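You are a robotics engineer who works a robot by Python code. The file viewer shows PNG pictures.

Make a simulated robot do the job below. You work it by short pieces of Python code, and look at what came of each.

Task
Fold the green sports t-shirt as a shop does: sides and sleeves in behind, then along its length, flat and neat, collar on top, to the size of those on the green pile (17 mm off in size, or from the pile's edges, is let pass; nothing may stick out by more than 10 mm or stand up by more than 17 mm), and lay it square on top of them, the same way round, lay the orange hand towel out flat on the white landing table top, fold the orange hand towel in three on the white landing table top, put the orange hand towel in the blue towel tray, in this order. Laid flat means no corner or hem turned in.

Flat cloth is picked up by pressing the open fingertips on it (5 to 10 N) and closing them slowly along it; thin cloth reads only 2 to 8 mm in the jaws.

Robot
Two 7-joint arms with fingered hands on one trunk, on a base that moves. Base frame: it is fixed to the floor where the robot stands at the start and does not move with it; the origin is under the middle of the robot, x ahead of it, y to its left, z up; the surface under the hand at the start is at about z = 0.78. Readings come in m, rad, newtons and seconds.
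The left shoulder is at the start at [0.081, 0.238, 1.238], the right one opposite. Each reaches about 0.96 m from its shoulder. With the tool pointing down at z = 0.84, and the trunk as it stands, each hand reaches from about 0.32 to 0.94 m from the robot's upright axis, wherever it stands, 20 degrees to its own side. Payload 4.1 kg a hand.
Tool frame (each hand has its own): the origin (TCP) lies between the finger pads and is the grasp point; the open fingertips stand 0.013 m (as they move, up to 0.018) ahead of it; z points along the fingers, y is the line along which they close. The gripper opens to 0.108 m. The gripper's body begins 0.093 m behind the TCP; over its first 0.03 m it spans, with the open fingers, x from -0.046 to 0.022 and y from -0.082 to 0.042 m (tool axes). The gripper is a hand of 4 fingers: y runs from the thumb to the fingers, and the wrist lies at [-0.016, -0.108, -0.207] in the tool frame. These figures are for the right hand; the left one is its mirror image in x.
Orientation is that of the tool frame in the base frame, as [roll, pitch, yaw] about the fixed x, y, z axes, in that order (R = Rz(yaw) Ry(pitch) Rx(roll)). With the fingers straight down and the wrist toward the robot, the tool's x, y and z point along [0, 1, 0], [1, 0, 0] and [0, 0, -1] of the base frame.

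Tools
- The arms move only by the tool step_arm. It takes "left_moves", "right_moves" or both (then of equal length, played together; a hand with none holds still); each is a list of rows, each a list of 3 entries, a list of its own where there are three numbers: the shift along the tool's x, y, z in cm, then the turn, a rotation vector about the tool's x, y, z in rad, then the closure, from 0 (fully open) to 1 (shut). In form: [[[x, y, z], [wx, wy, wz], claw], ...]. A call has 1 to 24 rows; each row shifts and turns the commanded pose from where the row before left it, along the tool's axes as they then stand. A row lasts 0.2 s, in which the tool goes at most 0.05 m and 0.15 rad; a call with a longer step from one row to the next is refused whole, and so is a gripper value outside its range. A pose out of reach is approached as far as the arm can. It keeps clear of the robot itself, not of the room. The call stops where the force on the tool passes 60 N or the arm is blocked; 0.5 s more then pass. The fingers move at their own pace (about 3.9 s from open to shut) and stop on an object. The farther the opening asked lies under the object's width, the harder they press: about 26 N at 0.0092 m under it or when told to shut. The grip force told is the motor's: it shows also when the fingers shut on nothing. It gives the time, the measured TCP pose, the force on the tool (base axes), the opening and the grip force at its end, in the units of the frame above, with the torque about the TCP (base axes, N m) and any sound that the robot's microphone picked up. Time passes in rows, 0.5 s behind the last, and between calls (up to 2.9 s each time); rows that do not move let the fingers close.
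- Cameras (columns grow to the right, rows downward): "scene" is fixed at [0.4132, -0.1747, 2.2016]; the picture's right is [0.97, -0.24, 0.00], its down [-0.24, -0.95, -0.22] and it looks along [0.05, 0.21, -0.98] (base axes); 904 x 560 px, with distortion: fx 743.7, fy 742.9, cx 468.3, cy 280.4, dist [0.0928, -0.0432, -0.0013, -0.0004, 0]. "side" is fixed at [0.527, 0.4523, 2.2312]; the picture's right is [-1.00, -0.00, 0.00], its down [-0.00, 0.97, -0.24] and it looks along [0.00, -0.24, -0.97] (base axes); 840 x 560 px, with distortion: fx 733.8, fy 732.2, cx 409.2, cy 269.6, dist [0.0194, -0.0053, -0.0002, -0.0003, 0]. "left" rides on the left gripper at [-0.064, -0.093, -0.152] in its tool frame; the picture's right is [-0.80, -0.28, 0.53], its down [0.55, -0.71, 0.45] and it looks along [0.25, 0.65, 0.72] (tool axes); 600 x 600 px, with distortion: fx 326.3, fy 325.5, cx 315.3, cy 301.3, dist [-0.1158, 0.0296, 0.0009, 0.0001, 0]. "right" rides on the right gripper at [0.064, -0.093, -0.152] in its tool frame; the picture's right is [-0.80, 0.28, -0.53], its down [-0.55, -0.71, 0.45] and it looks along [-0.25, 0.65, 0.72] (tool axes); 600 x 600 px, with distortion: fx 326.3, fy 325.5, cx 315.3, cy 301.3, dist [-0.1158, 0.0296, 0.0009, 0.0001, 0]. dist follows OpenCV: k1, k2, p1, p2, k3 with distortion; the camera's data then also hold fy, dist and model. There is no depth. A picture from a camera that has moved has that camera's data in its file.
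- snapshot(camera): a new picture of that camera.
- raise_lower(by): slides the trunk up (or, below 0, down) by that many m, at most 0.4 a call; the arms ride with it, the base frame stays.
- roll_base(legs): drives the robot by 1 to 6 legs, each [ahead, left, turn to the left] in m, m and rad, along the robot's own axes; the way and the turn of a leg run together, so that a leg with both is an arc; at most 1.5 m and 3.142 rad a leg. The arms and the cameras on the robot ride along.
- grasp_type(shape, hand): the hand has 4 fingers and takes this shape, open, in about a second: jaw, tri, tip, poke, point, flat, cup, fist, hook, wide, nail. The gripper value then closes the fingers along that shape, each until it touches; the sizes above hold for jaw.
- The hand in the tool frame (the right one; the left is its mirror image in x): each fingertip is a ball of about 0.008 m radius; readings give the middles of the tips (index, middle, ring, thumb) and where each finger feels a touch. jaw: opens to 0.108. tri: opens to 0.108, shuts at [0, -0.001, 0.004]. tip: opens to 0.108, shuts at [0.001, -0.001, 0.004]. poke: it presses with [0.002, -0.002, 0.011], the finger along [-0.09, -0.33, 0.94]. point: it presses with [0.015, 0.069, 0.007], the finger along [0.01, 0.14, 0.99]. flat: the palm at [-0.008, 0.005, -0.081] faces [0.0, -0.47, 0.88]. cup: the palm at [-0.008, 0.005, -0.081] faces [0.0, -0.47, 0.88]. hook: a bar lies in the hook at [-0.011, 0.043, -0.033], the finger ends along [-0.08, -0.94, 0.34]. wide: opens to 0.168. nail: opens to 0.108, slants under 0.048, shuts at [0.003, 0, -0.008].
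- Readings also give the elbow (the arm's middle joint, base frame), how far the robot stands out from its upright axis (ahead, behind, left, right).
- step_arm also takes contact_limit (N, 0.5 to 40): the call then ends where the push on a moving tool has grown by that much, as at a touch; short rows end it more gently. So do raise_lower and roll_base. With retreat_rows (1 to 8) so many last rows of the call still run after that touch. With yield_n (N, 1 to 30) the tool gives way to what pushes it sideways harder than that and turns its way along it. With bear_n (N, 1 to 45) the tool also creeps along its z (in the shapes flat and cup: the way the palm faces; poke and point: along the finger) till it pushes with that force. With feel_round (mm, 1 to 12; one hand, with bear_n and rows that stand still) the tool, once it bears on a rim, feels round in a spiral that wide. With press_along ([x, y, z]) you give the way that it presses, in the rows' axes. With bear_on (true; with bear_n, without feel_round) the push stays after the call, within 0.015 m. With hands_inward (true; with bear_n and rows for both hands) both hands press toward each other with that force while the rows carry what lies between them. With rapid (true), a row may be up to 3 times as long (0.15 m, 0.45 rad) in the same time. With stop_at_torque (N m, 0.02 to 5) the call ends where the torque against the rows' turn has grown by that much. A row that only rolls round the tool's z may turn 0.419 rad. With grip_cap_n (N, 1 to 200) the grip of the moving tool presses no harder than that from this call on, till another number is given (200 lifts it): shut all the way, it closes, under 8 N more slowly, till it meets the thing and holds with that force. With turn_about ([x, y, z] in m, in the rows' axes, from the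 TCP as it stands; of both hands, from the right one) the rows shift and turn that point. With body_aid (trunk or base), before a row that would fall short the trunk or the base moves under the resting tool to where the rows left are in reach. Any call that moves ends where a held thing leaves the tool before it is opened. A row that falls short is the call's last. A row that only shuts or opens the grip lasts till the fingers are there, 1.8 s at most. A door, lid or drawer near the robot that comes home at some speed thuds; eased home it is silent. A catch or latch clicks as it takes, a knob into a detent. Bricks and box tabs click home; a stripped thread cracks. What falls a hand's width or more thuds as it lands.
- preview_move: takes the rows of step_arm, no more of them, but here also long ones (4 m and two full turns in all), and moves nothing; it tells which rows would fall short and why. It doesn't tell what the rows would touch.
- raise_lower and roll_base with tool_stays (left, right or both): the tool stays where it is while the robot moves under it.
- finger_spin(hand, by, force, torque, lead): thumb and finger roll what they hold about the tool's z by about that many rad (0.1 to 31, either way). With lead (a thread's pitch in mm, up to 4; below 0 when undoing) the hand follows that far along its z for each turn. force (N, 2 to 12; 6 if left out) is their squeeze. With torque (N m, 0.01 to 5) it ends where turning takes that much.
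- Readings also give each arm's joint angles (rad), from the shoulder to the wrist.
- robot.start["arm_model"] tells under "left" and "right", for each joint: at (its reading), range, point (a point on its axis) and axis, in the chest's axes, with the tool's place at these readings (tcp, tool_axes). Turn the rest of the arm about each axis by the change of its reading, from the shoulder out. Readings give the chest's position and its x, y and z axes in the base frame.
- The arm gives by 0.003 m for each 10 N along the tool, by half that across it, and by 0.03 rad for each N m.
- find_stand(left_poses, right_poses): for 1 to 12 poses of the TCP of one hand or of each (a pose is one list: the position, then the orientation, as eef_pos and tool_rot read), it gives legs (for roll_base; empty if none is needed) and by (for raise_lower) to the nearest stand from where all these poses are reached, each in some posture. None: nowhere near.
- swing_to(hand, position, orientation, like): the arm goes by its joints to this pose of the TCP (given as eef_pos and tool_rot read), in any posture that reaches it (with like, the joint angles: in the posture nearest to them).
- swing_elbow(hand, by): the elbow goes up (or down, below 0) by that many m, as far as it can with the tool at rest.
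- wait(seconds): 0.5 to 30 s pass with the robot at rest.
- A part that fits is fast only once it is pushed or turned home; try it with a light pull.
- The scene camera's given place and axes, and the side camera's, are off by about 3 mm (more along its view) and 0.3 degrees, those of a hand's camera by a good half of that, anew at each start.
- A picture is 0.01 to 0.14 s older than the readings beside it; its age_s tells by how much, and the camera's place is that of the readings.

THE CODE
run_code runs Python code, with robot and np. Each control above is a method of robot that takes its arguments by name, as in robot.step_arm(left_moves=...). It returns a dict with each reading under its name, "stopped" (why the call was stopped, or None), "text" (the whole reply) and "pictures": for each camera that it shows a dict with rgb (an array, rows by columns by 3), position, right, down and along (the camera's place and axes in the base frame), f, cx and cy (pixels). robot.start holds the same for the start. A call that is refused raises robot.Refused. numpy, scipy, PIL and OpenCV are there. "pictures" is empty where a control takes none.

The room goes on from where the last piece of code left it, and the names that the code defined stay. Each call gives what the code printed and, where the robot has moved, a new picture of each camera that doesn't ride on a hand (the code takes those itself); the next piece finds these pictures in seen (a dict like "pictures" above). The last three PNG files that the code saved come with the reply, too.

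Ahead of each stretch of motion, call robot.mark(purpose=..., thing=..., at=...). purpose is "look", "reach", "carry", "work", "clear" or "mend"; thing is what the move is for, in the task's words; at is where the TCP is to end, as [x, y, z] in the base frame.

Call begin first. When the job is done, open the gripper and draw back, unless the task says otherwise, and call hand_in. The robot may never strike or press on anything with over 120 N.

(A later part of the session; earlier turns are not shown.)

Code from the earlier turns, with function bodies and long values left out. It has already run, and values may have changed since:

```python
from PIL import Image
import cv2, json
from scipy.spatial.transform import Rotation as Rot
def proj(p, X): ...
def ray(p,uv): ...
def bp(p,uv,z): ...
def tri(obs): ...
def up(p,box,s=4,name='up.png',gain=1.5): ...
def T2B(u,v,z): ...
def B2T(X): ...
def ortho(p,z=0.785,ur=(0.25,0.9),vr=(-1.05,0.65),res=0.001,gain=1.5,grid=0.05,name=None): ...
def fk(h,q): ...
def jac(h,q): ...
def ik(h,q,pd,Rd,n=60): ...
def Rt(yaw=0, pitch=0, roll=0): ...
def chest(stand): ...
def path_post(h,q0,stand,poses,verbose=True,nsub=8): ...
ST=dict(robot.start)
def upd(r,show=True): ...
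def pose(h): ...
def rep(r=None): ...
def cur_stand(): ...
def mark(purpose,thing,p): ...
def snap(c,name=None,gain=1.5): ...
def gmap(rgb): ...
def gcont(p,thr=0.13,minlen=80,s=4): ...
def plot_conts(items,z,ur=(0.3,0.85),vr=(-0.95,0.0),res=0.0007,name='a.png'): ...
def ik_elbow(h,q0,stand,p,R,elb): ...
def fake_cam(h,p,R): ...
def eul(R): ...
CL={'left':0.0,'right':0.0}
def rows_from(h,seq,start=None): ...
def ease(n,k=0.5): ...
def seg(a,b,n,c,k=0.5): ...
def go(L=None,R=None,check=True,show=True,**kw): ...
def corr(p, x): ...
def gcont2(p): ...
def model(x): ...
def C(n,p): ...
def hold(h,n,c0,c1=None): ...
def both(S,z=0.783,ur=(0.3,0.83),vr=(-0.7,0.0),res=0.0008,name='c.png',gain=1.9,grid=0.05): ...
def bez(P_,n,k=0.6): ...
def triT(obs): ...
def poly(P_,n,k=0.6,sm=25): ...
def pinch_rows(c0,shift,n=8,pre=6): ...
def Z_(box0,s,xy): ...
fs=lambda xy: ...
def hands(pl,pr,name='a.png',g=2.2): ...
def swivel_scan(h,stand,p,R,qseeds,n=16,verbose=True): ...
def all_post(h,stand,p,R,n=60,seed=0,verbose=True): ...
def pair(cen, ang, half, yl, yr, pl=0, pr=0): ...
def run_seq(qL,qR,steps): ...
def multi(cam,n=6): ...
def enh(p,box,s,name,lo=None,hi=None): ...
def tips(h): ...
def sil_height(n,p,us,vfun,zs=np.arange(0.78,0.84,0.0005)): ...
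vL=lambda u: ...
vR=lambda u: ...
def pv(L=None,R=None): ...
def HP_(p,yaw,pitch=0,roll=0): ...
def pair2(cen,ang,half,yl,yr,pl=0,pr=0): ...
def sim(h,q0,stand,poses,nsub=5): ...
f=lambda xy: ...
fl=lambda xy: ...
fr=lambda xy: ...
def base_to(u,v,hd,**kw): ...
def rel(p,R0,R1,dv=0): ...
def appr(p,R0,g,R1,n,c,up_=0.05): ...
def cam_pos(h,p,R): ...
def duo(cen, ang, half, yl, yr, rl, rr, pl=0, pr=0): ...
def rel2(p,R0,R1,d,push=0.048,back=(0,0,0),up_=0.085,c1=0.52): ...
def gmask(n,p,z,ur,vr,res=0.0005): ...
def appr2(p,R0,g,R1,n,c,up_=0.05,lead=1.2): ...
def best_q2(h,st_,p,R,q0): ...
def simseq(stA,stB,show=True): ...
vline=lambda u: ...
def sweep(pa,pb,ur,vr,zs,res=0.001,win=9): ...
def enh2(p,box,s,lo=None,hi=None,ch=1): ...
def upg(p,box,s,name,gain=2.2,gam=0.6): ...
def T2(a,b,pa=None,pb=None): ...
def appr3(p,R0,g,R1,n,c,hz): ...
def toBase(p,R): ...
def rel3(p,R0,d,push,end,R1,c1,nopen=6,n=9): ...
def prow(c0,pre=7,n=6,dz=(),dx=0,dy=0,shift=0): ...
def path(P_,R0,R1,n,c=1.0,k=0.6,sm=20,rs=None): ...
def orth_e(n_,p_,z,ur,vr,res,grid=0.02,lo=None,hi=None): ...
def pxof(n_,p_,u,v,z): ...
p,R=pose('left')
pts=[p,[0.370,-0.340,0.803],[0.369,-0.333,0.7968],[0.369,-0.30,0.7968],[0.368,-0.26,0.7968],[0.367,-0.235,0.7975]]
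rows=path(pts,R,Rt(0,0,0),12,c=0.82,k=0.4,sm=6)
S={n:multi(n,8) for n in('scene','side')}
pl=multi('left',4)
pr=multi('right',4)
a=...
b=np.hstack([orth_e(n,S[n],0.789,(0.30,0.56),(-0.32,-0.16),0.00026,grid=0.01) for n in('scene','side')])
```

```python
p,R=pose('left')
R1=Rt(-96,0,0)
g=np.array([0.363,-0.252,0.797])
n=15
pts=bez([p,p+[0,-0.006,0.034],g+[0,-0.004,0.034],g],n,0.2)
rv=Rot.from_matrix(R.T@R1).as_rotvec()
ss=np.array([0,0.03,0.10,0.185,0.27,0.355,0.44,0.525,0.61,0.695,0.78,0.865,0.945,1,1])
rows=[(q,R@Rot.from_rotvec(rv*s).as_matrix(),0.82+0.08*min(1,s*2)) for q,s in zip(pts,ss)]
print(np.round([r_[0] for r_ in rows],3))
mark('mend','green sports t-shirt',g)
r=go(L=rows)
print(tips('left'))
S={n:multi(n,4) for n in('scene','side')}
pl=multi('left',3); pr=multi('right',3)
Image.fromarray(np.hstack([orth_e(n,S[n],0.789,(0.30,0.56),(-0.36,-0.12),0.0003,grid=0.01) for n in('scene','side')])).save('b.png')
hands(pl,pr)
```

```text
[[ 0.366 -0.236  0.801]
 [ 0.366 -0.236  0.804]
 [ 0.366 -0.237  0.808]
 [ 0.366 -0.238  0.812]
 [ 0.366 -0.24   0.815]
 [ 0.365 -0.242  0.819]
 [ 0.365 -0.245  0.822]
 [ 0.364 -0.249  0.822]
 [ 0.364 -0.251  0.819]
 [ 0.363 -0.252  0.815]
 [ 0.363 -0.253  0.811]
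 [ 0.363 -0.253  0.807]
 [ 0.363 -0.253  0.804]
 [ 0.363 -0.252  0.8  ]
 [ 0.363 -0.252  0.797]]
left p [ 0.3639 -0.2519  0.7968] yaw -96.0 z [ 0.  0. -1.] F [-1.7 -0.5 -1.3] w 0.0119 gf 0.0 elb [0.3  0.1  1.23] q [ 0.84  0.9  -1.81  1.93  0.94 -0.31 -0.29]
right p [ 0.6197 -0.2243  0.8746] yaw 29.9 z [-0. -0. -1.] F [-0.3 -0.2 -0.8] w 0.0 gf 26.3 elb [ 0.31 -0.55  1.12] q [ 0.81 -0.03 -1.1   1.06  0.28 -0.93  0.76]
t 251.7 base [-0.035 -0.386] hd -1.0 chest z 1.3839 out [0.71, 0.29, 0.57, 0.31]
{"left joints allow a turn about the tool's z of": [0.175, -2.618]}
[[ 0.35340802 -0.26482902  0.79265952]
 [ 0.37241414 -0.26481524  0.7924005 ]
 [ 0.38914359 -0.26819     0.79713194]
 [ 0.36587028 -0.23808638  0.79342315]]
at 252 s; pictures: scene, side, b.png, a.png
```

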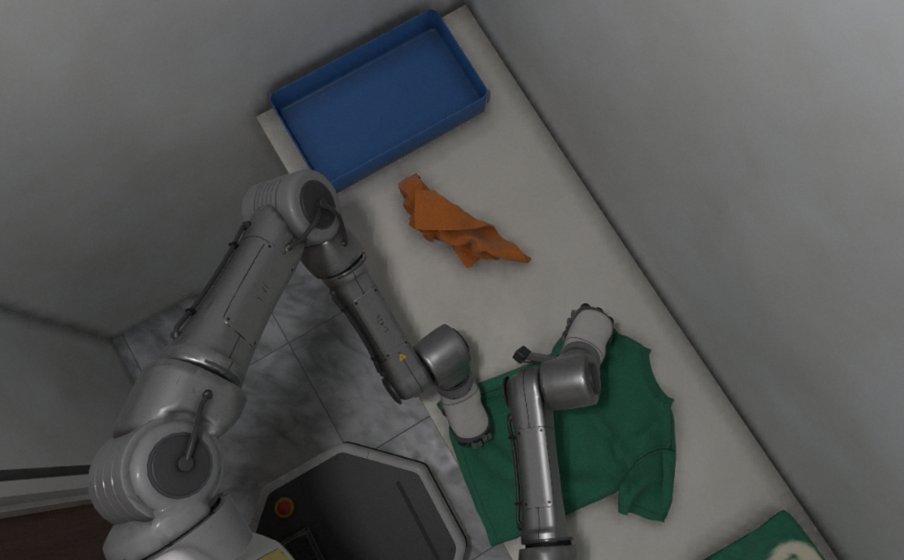

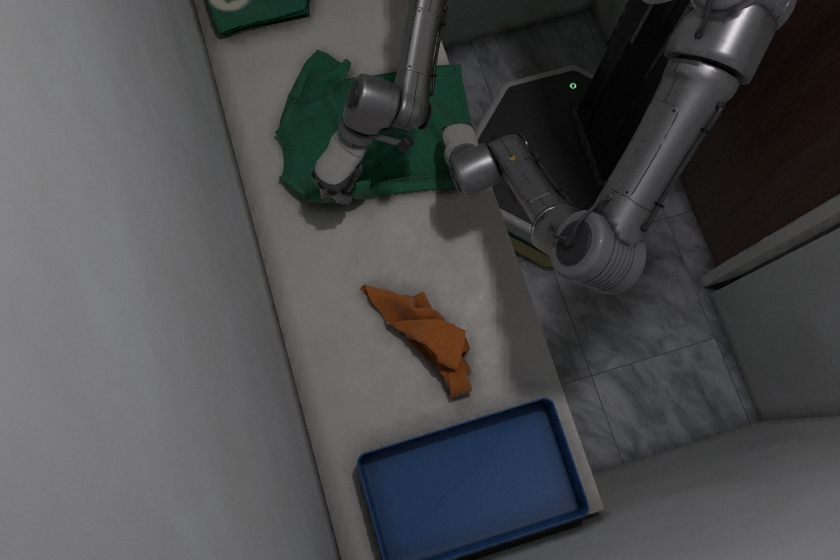

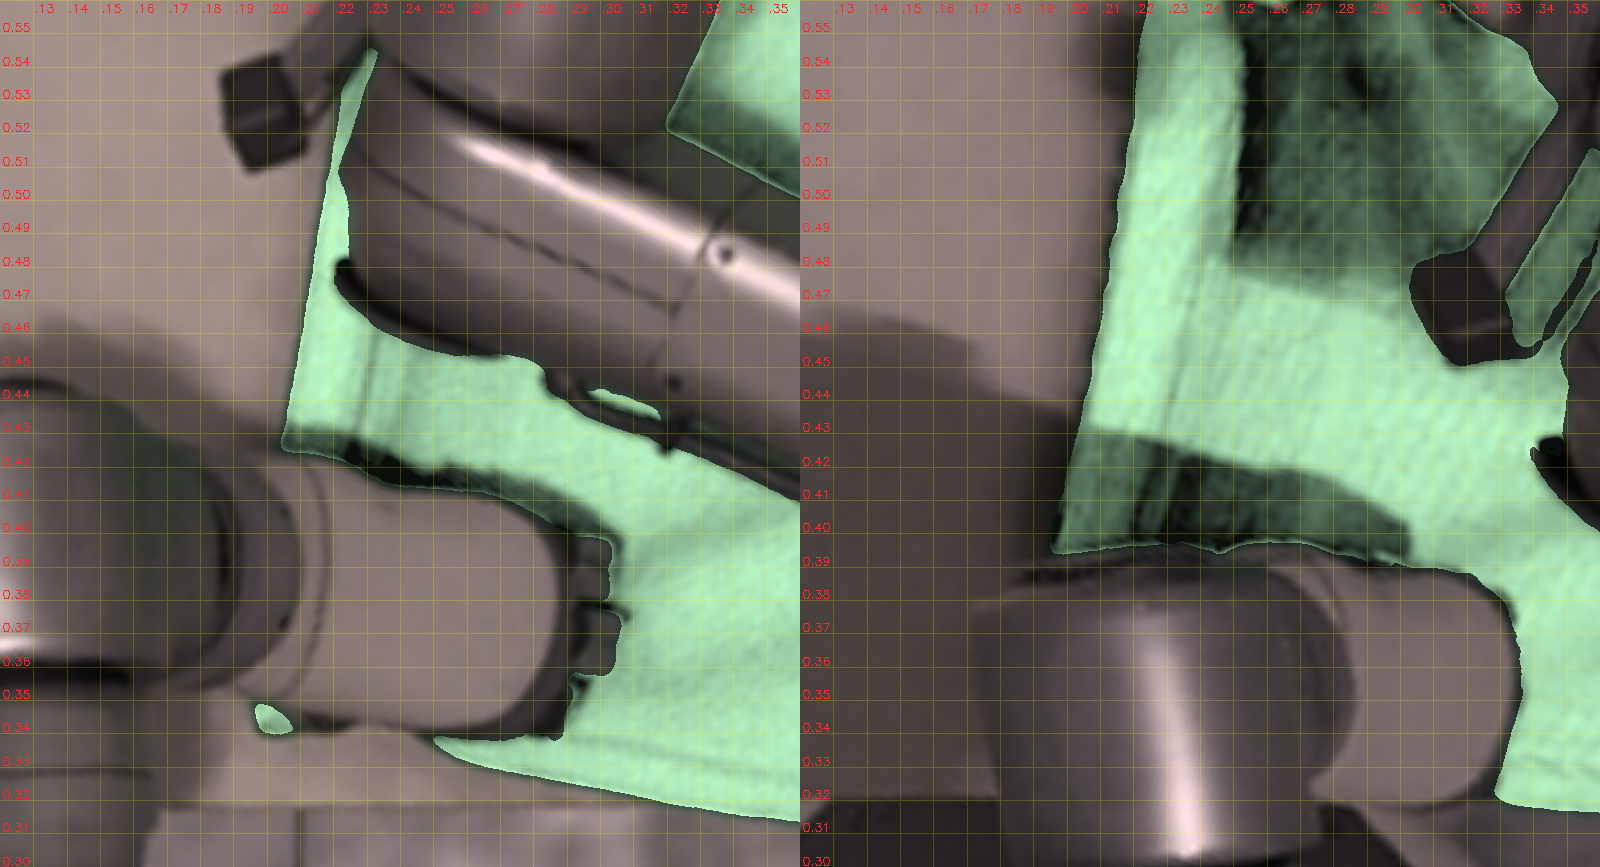

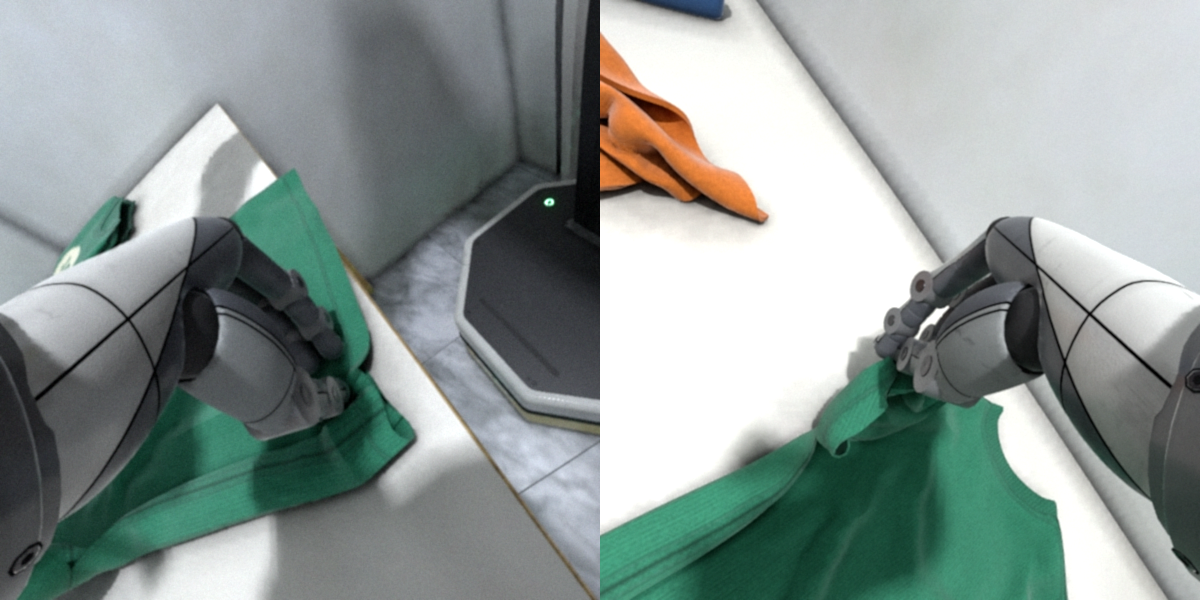

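```python
pl=multi('left',8)
upg(pl,(270,310,440,500),6,'a.png',gain=2.4,gam=0.6)
Image.fromarray(orth_e('left',pl,0.787,(0.31,0.47),(-0.32,-0.16),0.0002,grid=0.01)).save('b.png')
```

```text
at 252 s; pictures: a.png, b.png
```

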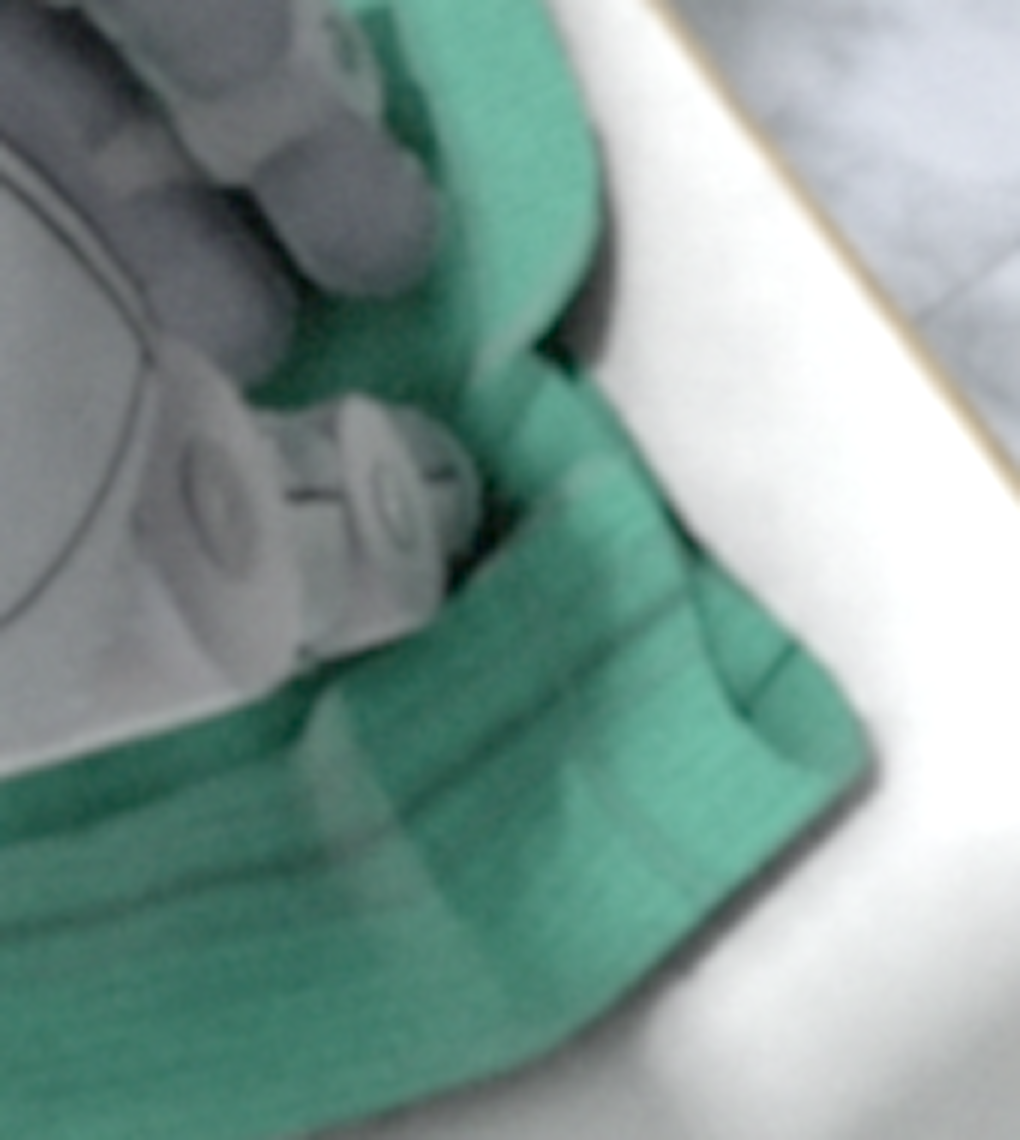

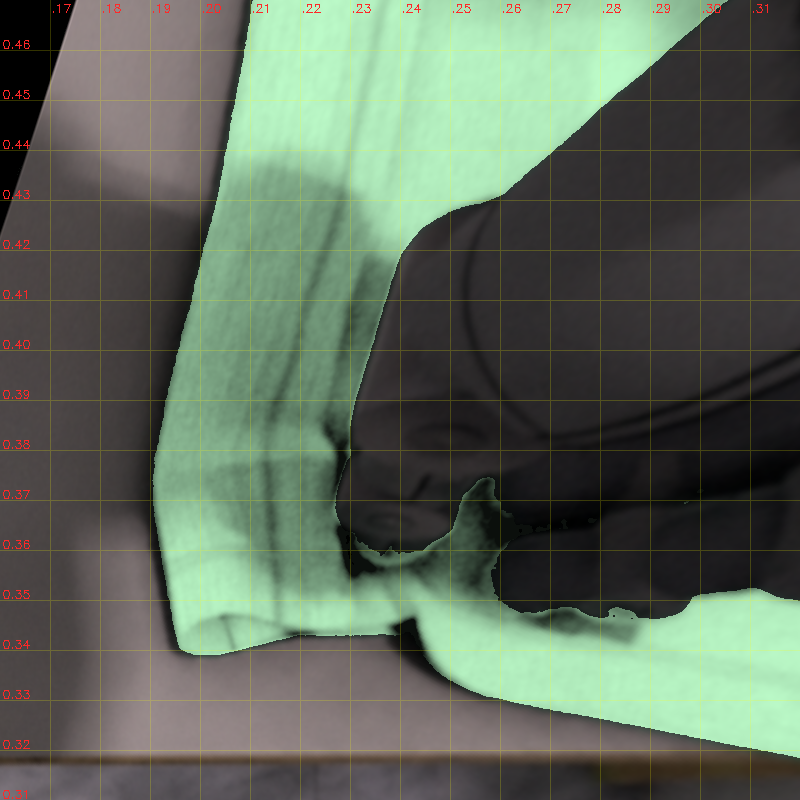

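```python
n=15; c0=0.9; c1=0.14
rows=[[[0,0,0],[0,0,0],c0]]*4+[[[0,-(c0-c1)*10.8/2/n,0],[0,0,0],c0+(c1-c0)*(i+1)/n] for i in range(n)]+[[[0,0,0],[0,0,0],c1]]
mark('mend','green sports t-shirt',[0.368,-0.211,0.794])
r=upd(robot.step_arm(left_moves=rows,bear_n=3)); CL['left']=c1
print(tips('left'))
S={n:multi(n,4) for n in('scene','side')}
pl=multi('left',3); pr=multi('right',3)
Image.fromarray(np.hstack([orth_e(n,S[n],0.783,(0.28,0.82),(-0.60,-0.10),0.0007) for n in('scene','side')])).save('c.png')
hands(pl,pr)
```

```text
left p [ 0.368  -0.212   0.7937] yaw -96.0 z [ 0. -0. -1.] F [-1.1 -2.9  2.6] w 0.0976 gf 0.1 elb [0.31 0.11 1.26] q [ 0.91  0.96 -1.92  1.91  1.06 -0.2  -0.4 ]
right p [ 0.6197 -0.2243  0.8748] yaw 29.9 z [-0. -0. -1.] F [-0.3 -0.1 -0.9] w 0.0 gf 26.4 elb [ 0.31 -0.55  1.12] q [ 0.81 -0.03 -1.1   1.06  0.28 -0.93  0.76]
t 256.2 base [-0.035 -0.386] hd -1.0 chest z 1.3839 out [0.71, 0.29, 0.58, 0.31]
{"left joints allow a turn about the tool's z of": [0.0, -2.618]}
[[ 0.35290194 -0.26940691  0.7896755 ]
 [ 0.37150446 -0.27226684  0.78991453]
 [ 0.39062226 -0.26823669  0.79404217]
 [ 0.37911162 -0.1587383   0.79092485]]
at 257 s; pictures: scene, side, c.png, a.png
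```

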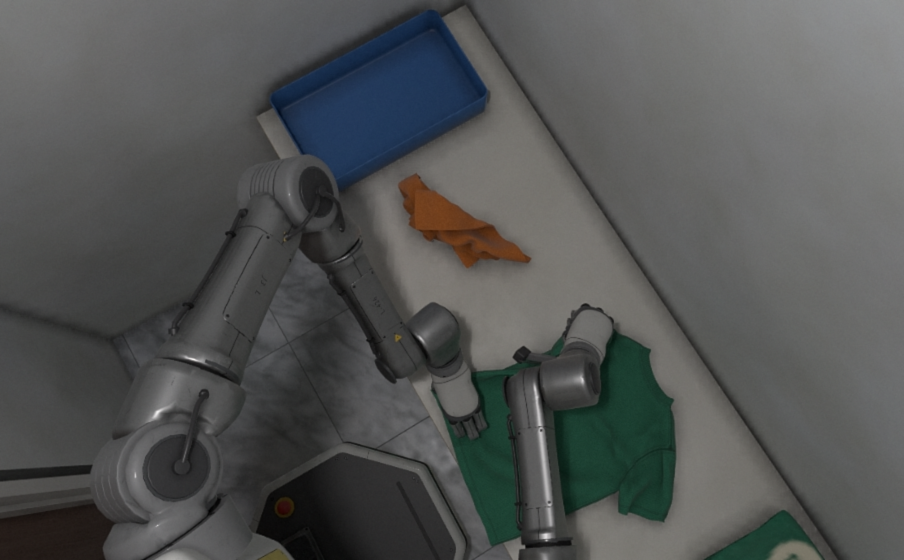

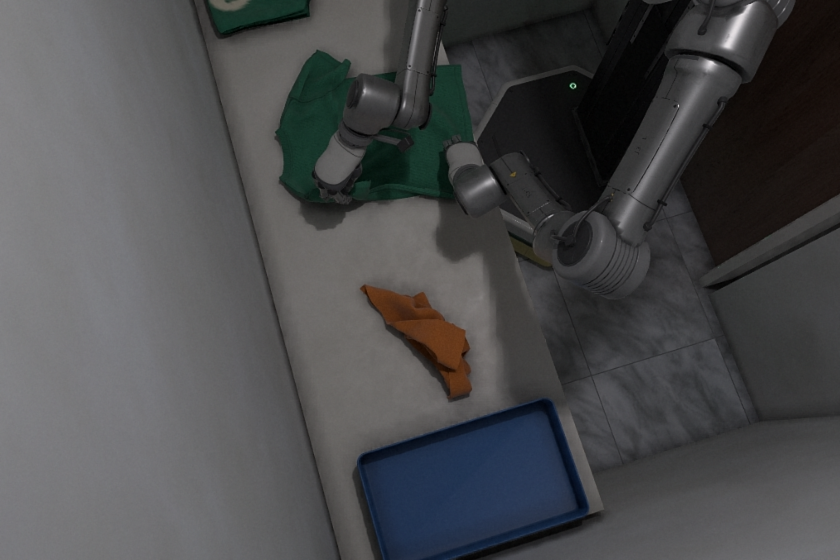

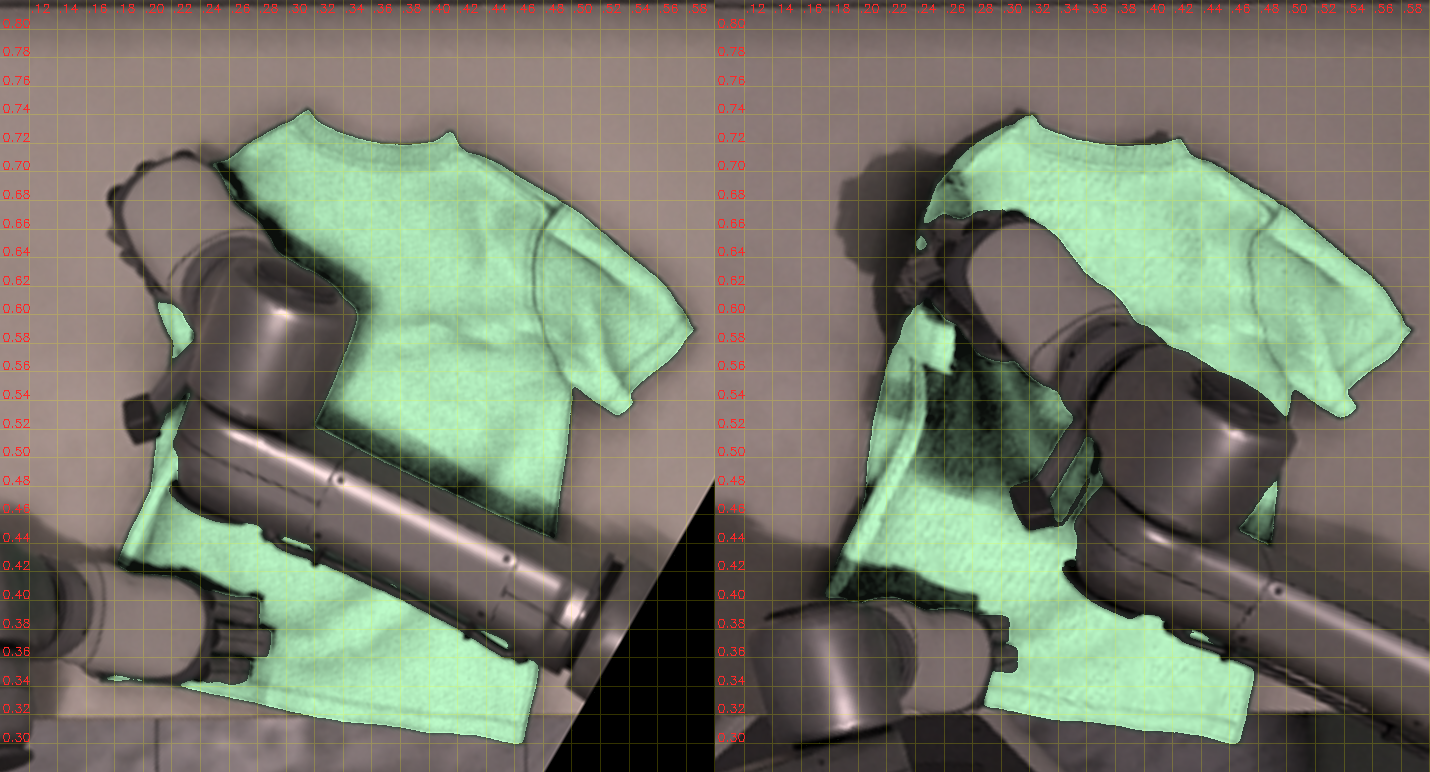

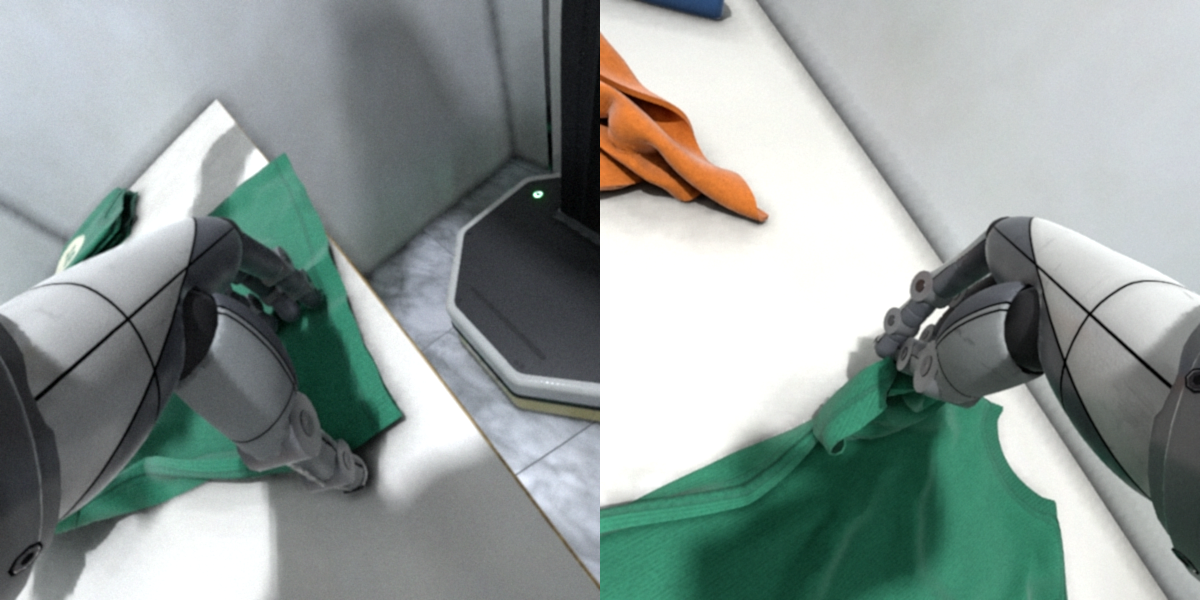

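```python
pl=multi('left',8)
upg(pl,(230,330,440,520),5,'a.png',gain=2.4,gam=0.6)
Image.fromarray(orth_e('left',pl,0.784,(0.31,0.49),(-0.30,-0.12),0.0002,grid=0.01)).save('b.png')
```

```text
at 257 s; pictures: a.png, b.png
```

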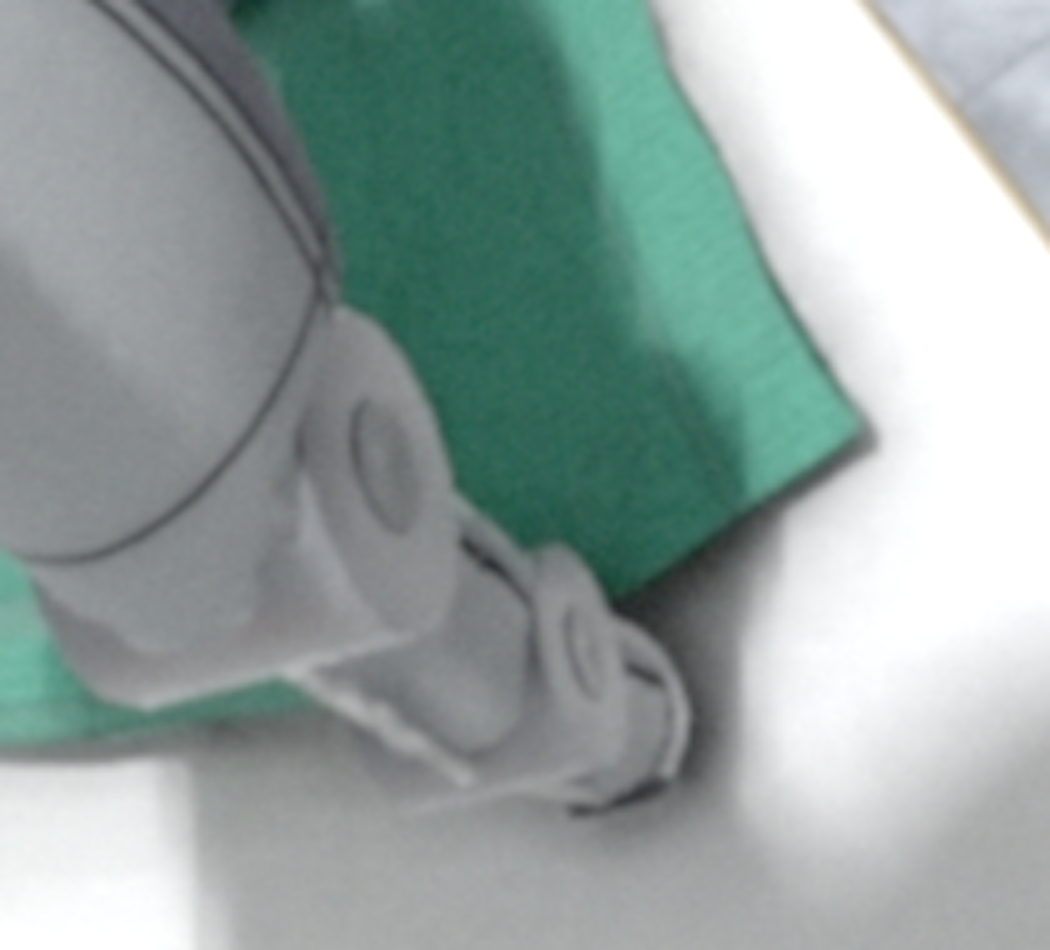

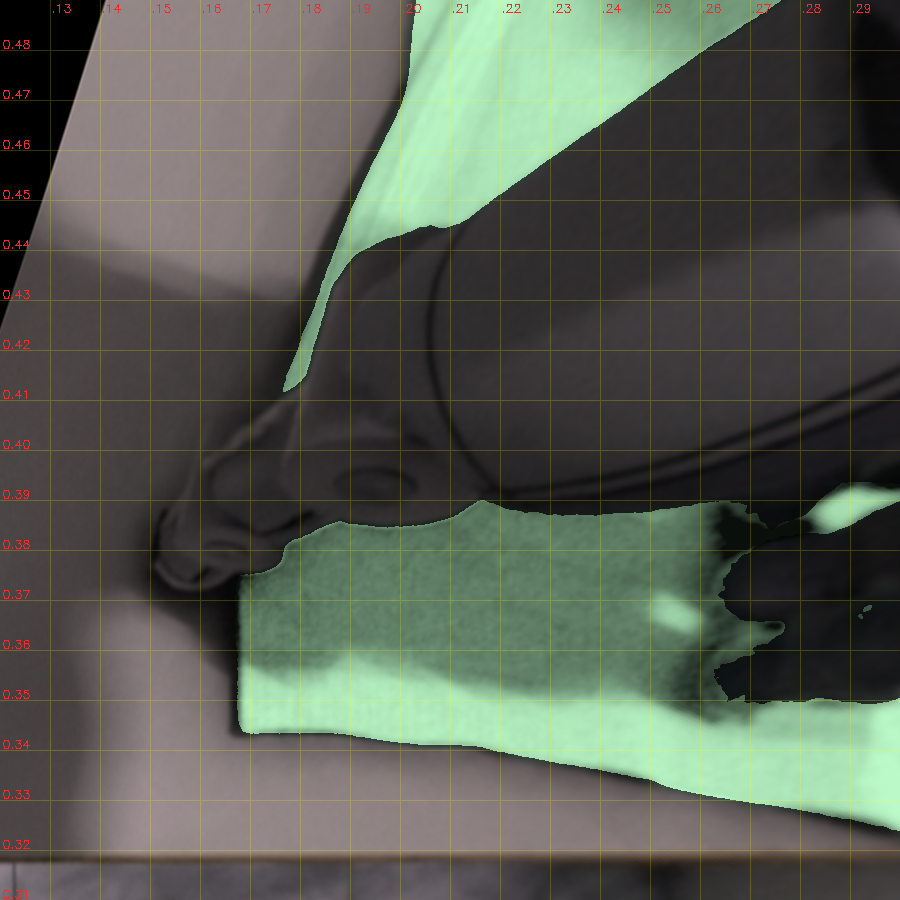

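```python
pl=multi('left',16); pr=multi('right',8)
a=upg(pl,(335,365,415,455),11,None,gain=2.6,gam=0.55)
b=upg(pl,(40,400,300,550),4,None,gain=2.4,gam=0.6)
c=upg(pr,(0,400,260,550),4,None,gain=2.4,gam=0.6)
Image.fromarray(a).save('a.png'); Image.fromarray(np.vstack([b,c])).save('b.png')
S={n:multi(n,8) for n in('scene','side')}
Image.fromarray(np.hstack([orth_e(n,S[n],0.785,(0.30,0.62),(-0.30,-0.12),0.0003,grid=0.01) for n in('scene','side')])).save('c.png')
```

```text
at 257 s; pictures: a.png, b.png, c.png
```

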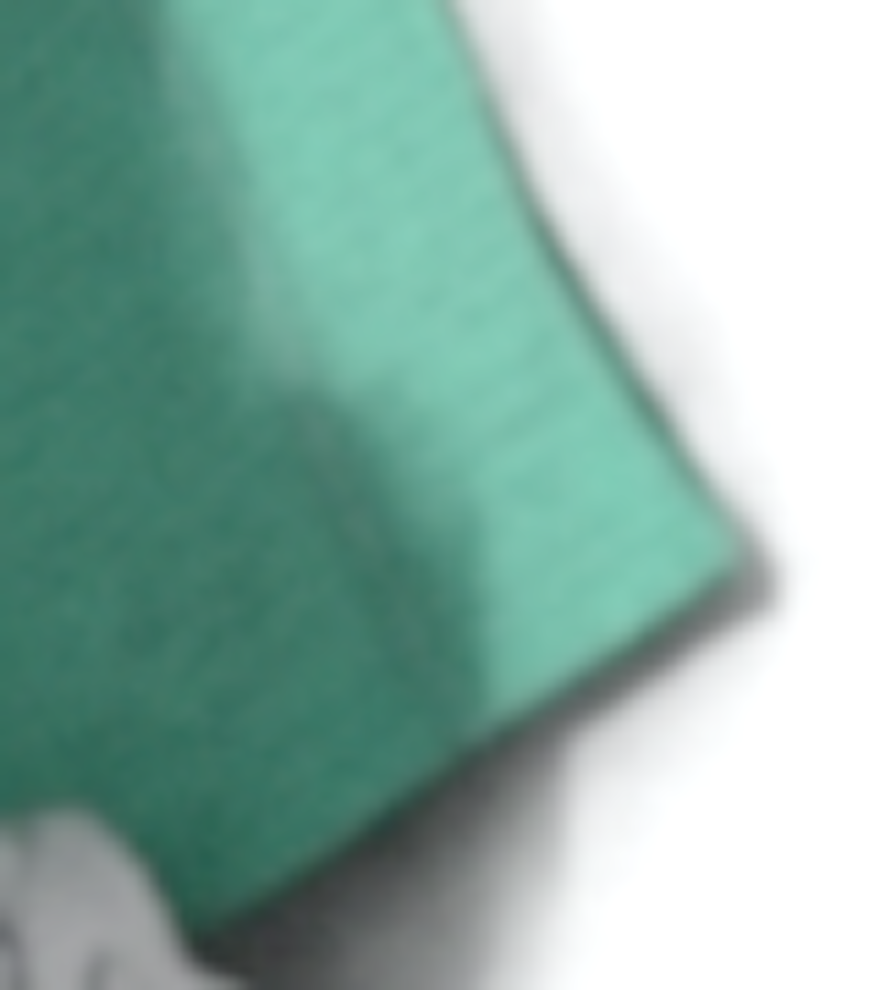

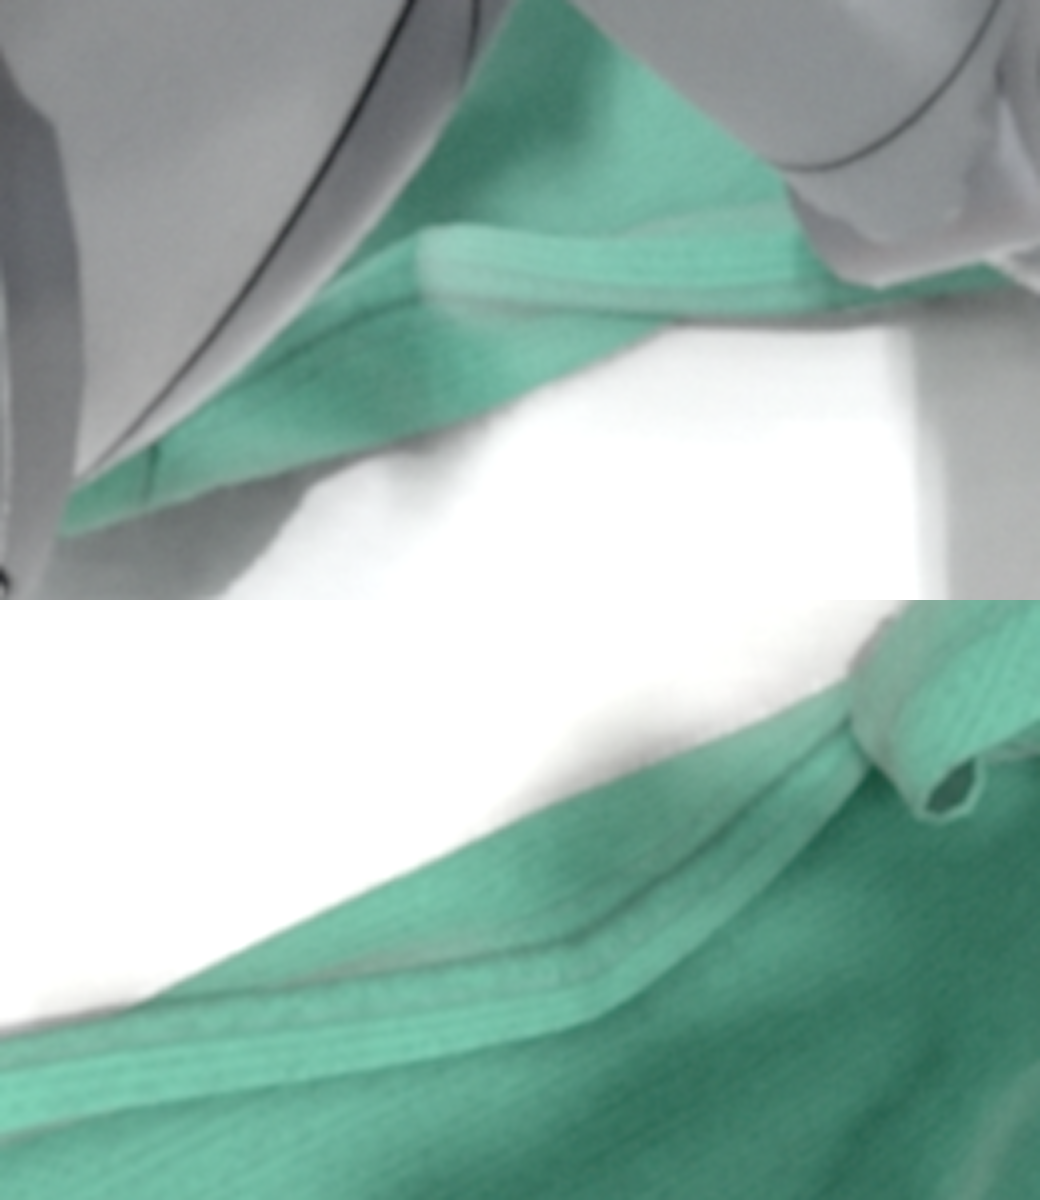

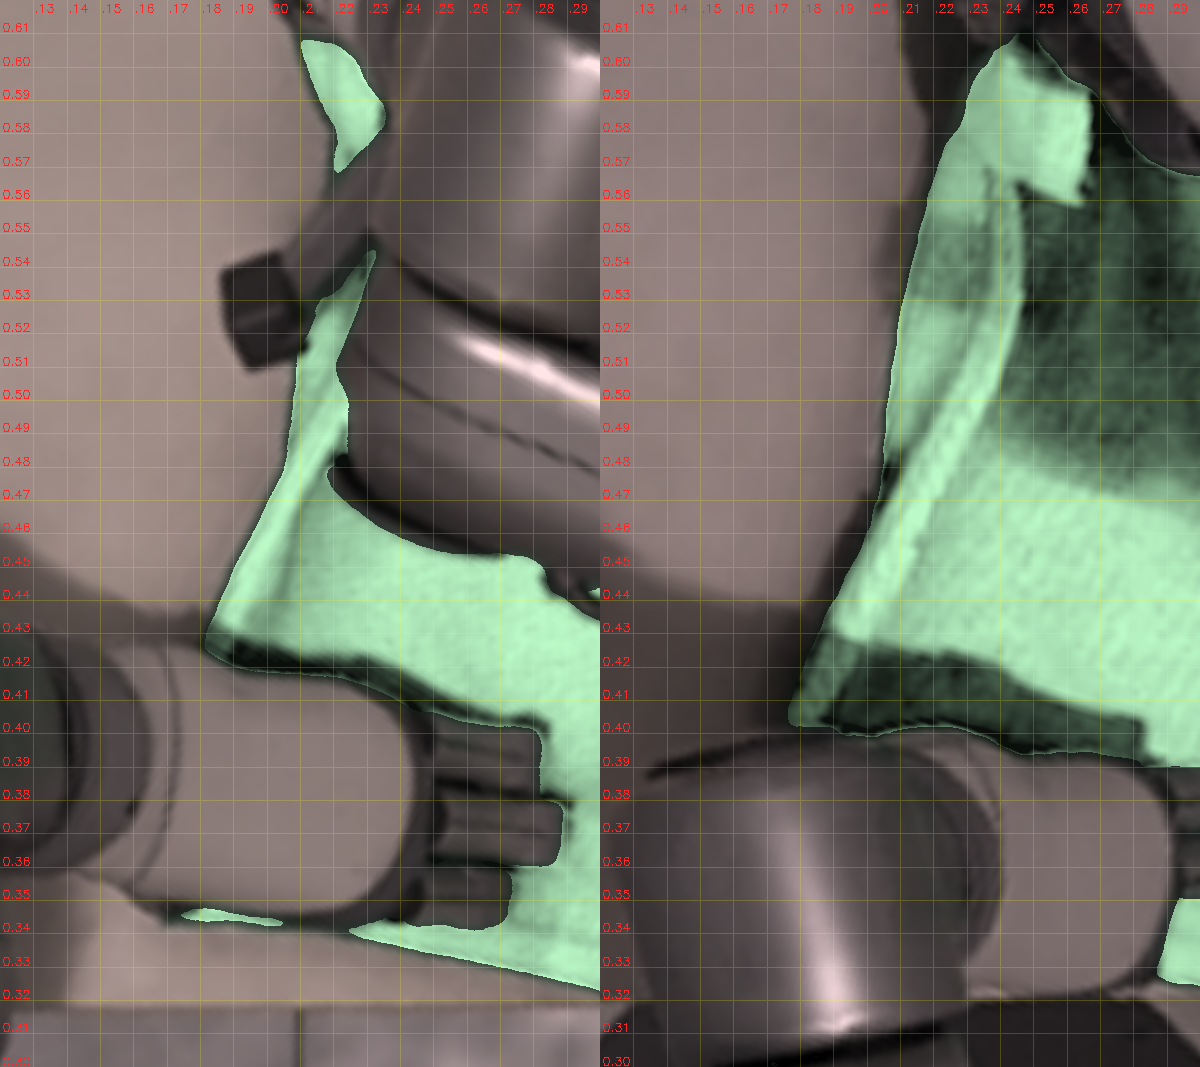

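```python
pL,RL=pose('left'); pR,RR=pose('right')
tp=tips('left'); piv=(tp[0]+tp[1])/2
loc=RL.T@(piv-pL)
n=12
rowsL=[]
for i in range(n):
    s=min(1,(i+1)/4); R_=RL@Rot.from_euler('x',np.radians(11*s)).as_matrix()
    rowsL.append((piv-R_@loc+np.array([0,0,-0.0006]),R_,0.14))
print('thumb z',(rowsL[-1][0]+rowsL[-1][1]@np.array(ST['left_fingertips'][3])))
gR=np.array([0.622,-0.150,0.862])
rowsR=seg((pR,RR),(gR,Rt(30,0,0)),n,1.0,0.7)
print(pv([(a,b) for a,b,c in rowsL],[(a,b) for a,b,c in rowsR]))
print(cam_pos('right',*rowsR[-1][:2]), rowsL[-1][0]+rowsL[-1][1]@np.array([0.016,-0.108,-0.207]))
```

```text
thumb z [ 0.37882884 -0.16101561  0.81191372]
every row is in reach
[ 0.50945964 -0.14107437  1.014     ] [ 0.39022559 -0.1488993   1.0280453 ]
at 257 s; pictures: scene, side
```

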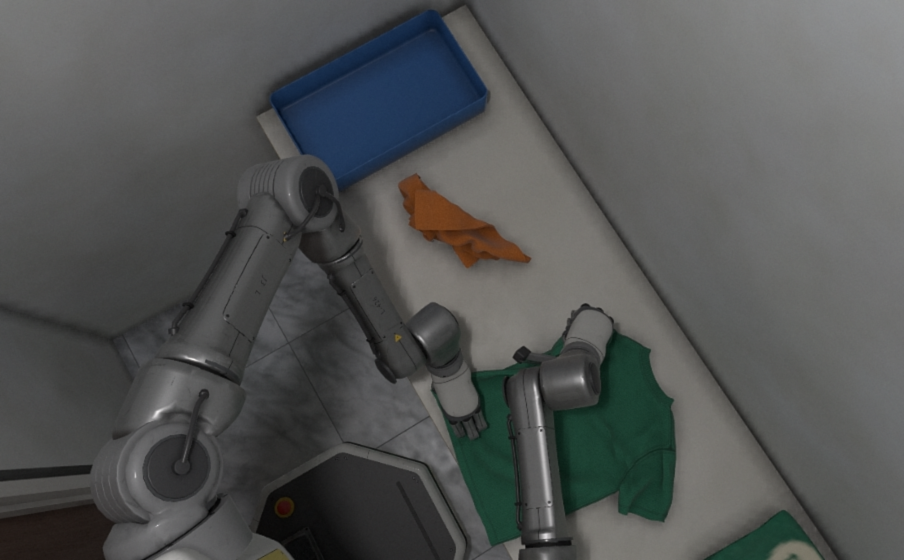

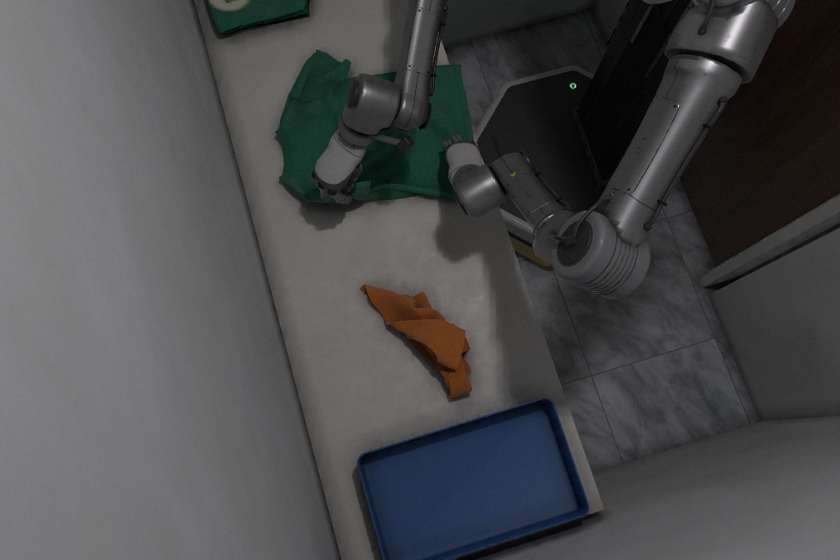

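```python
mark('mend','green sports t-shirt',gR)
r=go(L=rowsL,R=rowsR)
def look(ur=(0.28,0.82),vr=(-0.62,-0.06),res=0.0007,z=0.783,n=4):
    global S,pl,pr
    S={n_:multi(n_,n) for n_ in('scene','side')}
    pl=multi('left',3); pr=multi('right',3)
    Image.fromarray(np.hstack([orth_e(n_,S[n_],z,ur,vr,res) for n_ in('scene','side')])).save('c.png')
    hands(pl,pr)
look()
```

```text
left p [ 0.3681 -0.2142  0.8044] yaw -96.1 z [ 0.02  0.18 -0.98] F [-2.2  0.1  3.3] w 0.0941 gf 0.1 elb [0.3  0.11 1.24] q [ 0.85  0.94 -1.8   1.98  0.83 -0.52 -0.18]
right p [ 0.6213 -0.1508  0.8616] yaw 29.9 z [ 0.  0. -1.] F [ 0.9 -0.5 -1.9] w 0.0 gf 25.9 elb [ 0.34 -0.48  1.19] q [ 1.07 -0.18 -1.53  0.72  0.56 -0.69  1.06]
t 260.2 base [-0.035 -0.386] hd -1.0 chest z 1.3843 out [0.71, 0.29, 0.58, 0.32]
{"left joints allow a turn about the tool's z of": [0.175, -3.142], "right joints allow a turn about the tool's z of": [0.175, -0.349]}
at 260 s; pictures: scene, side, c.png, a.png
```

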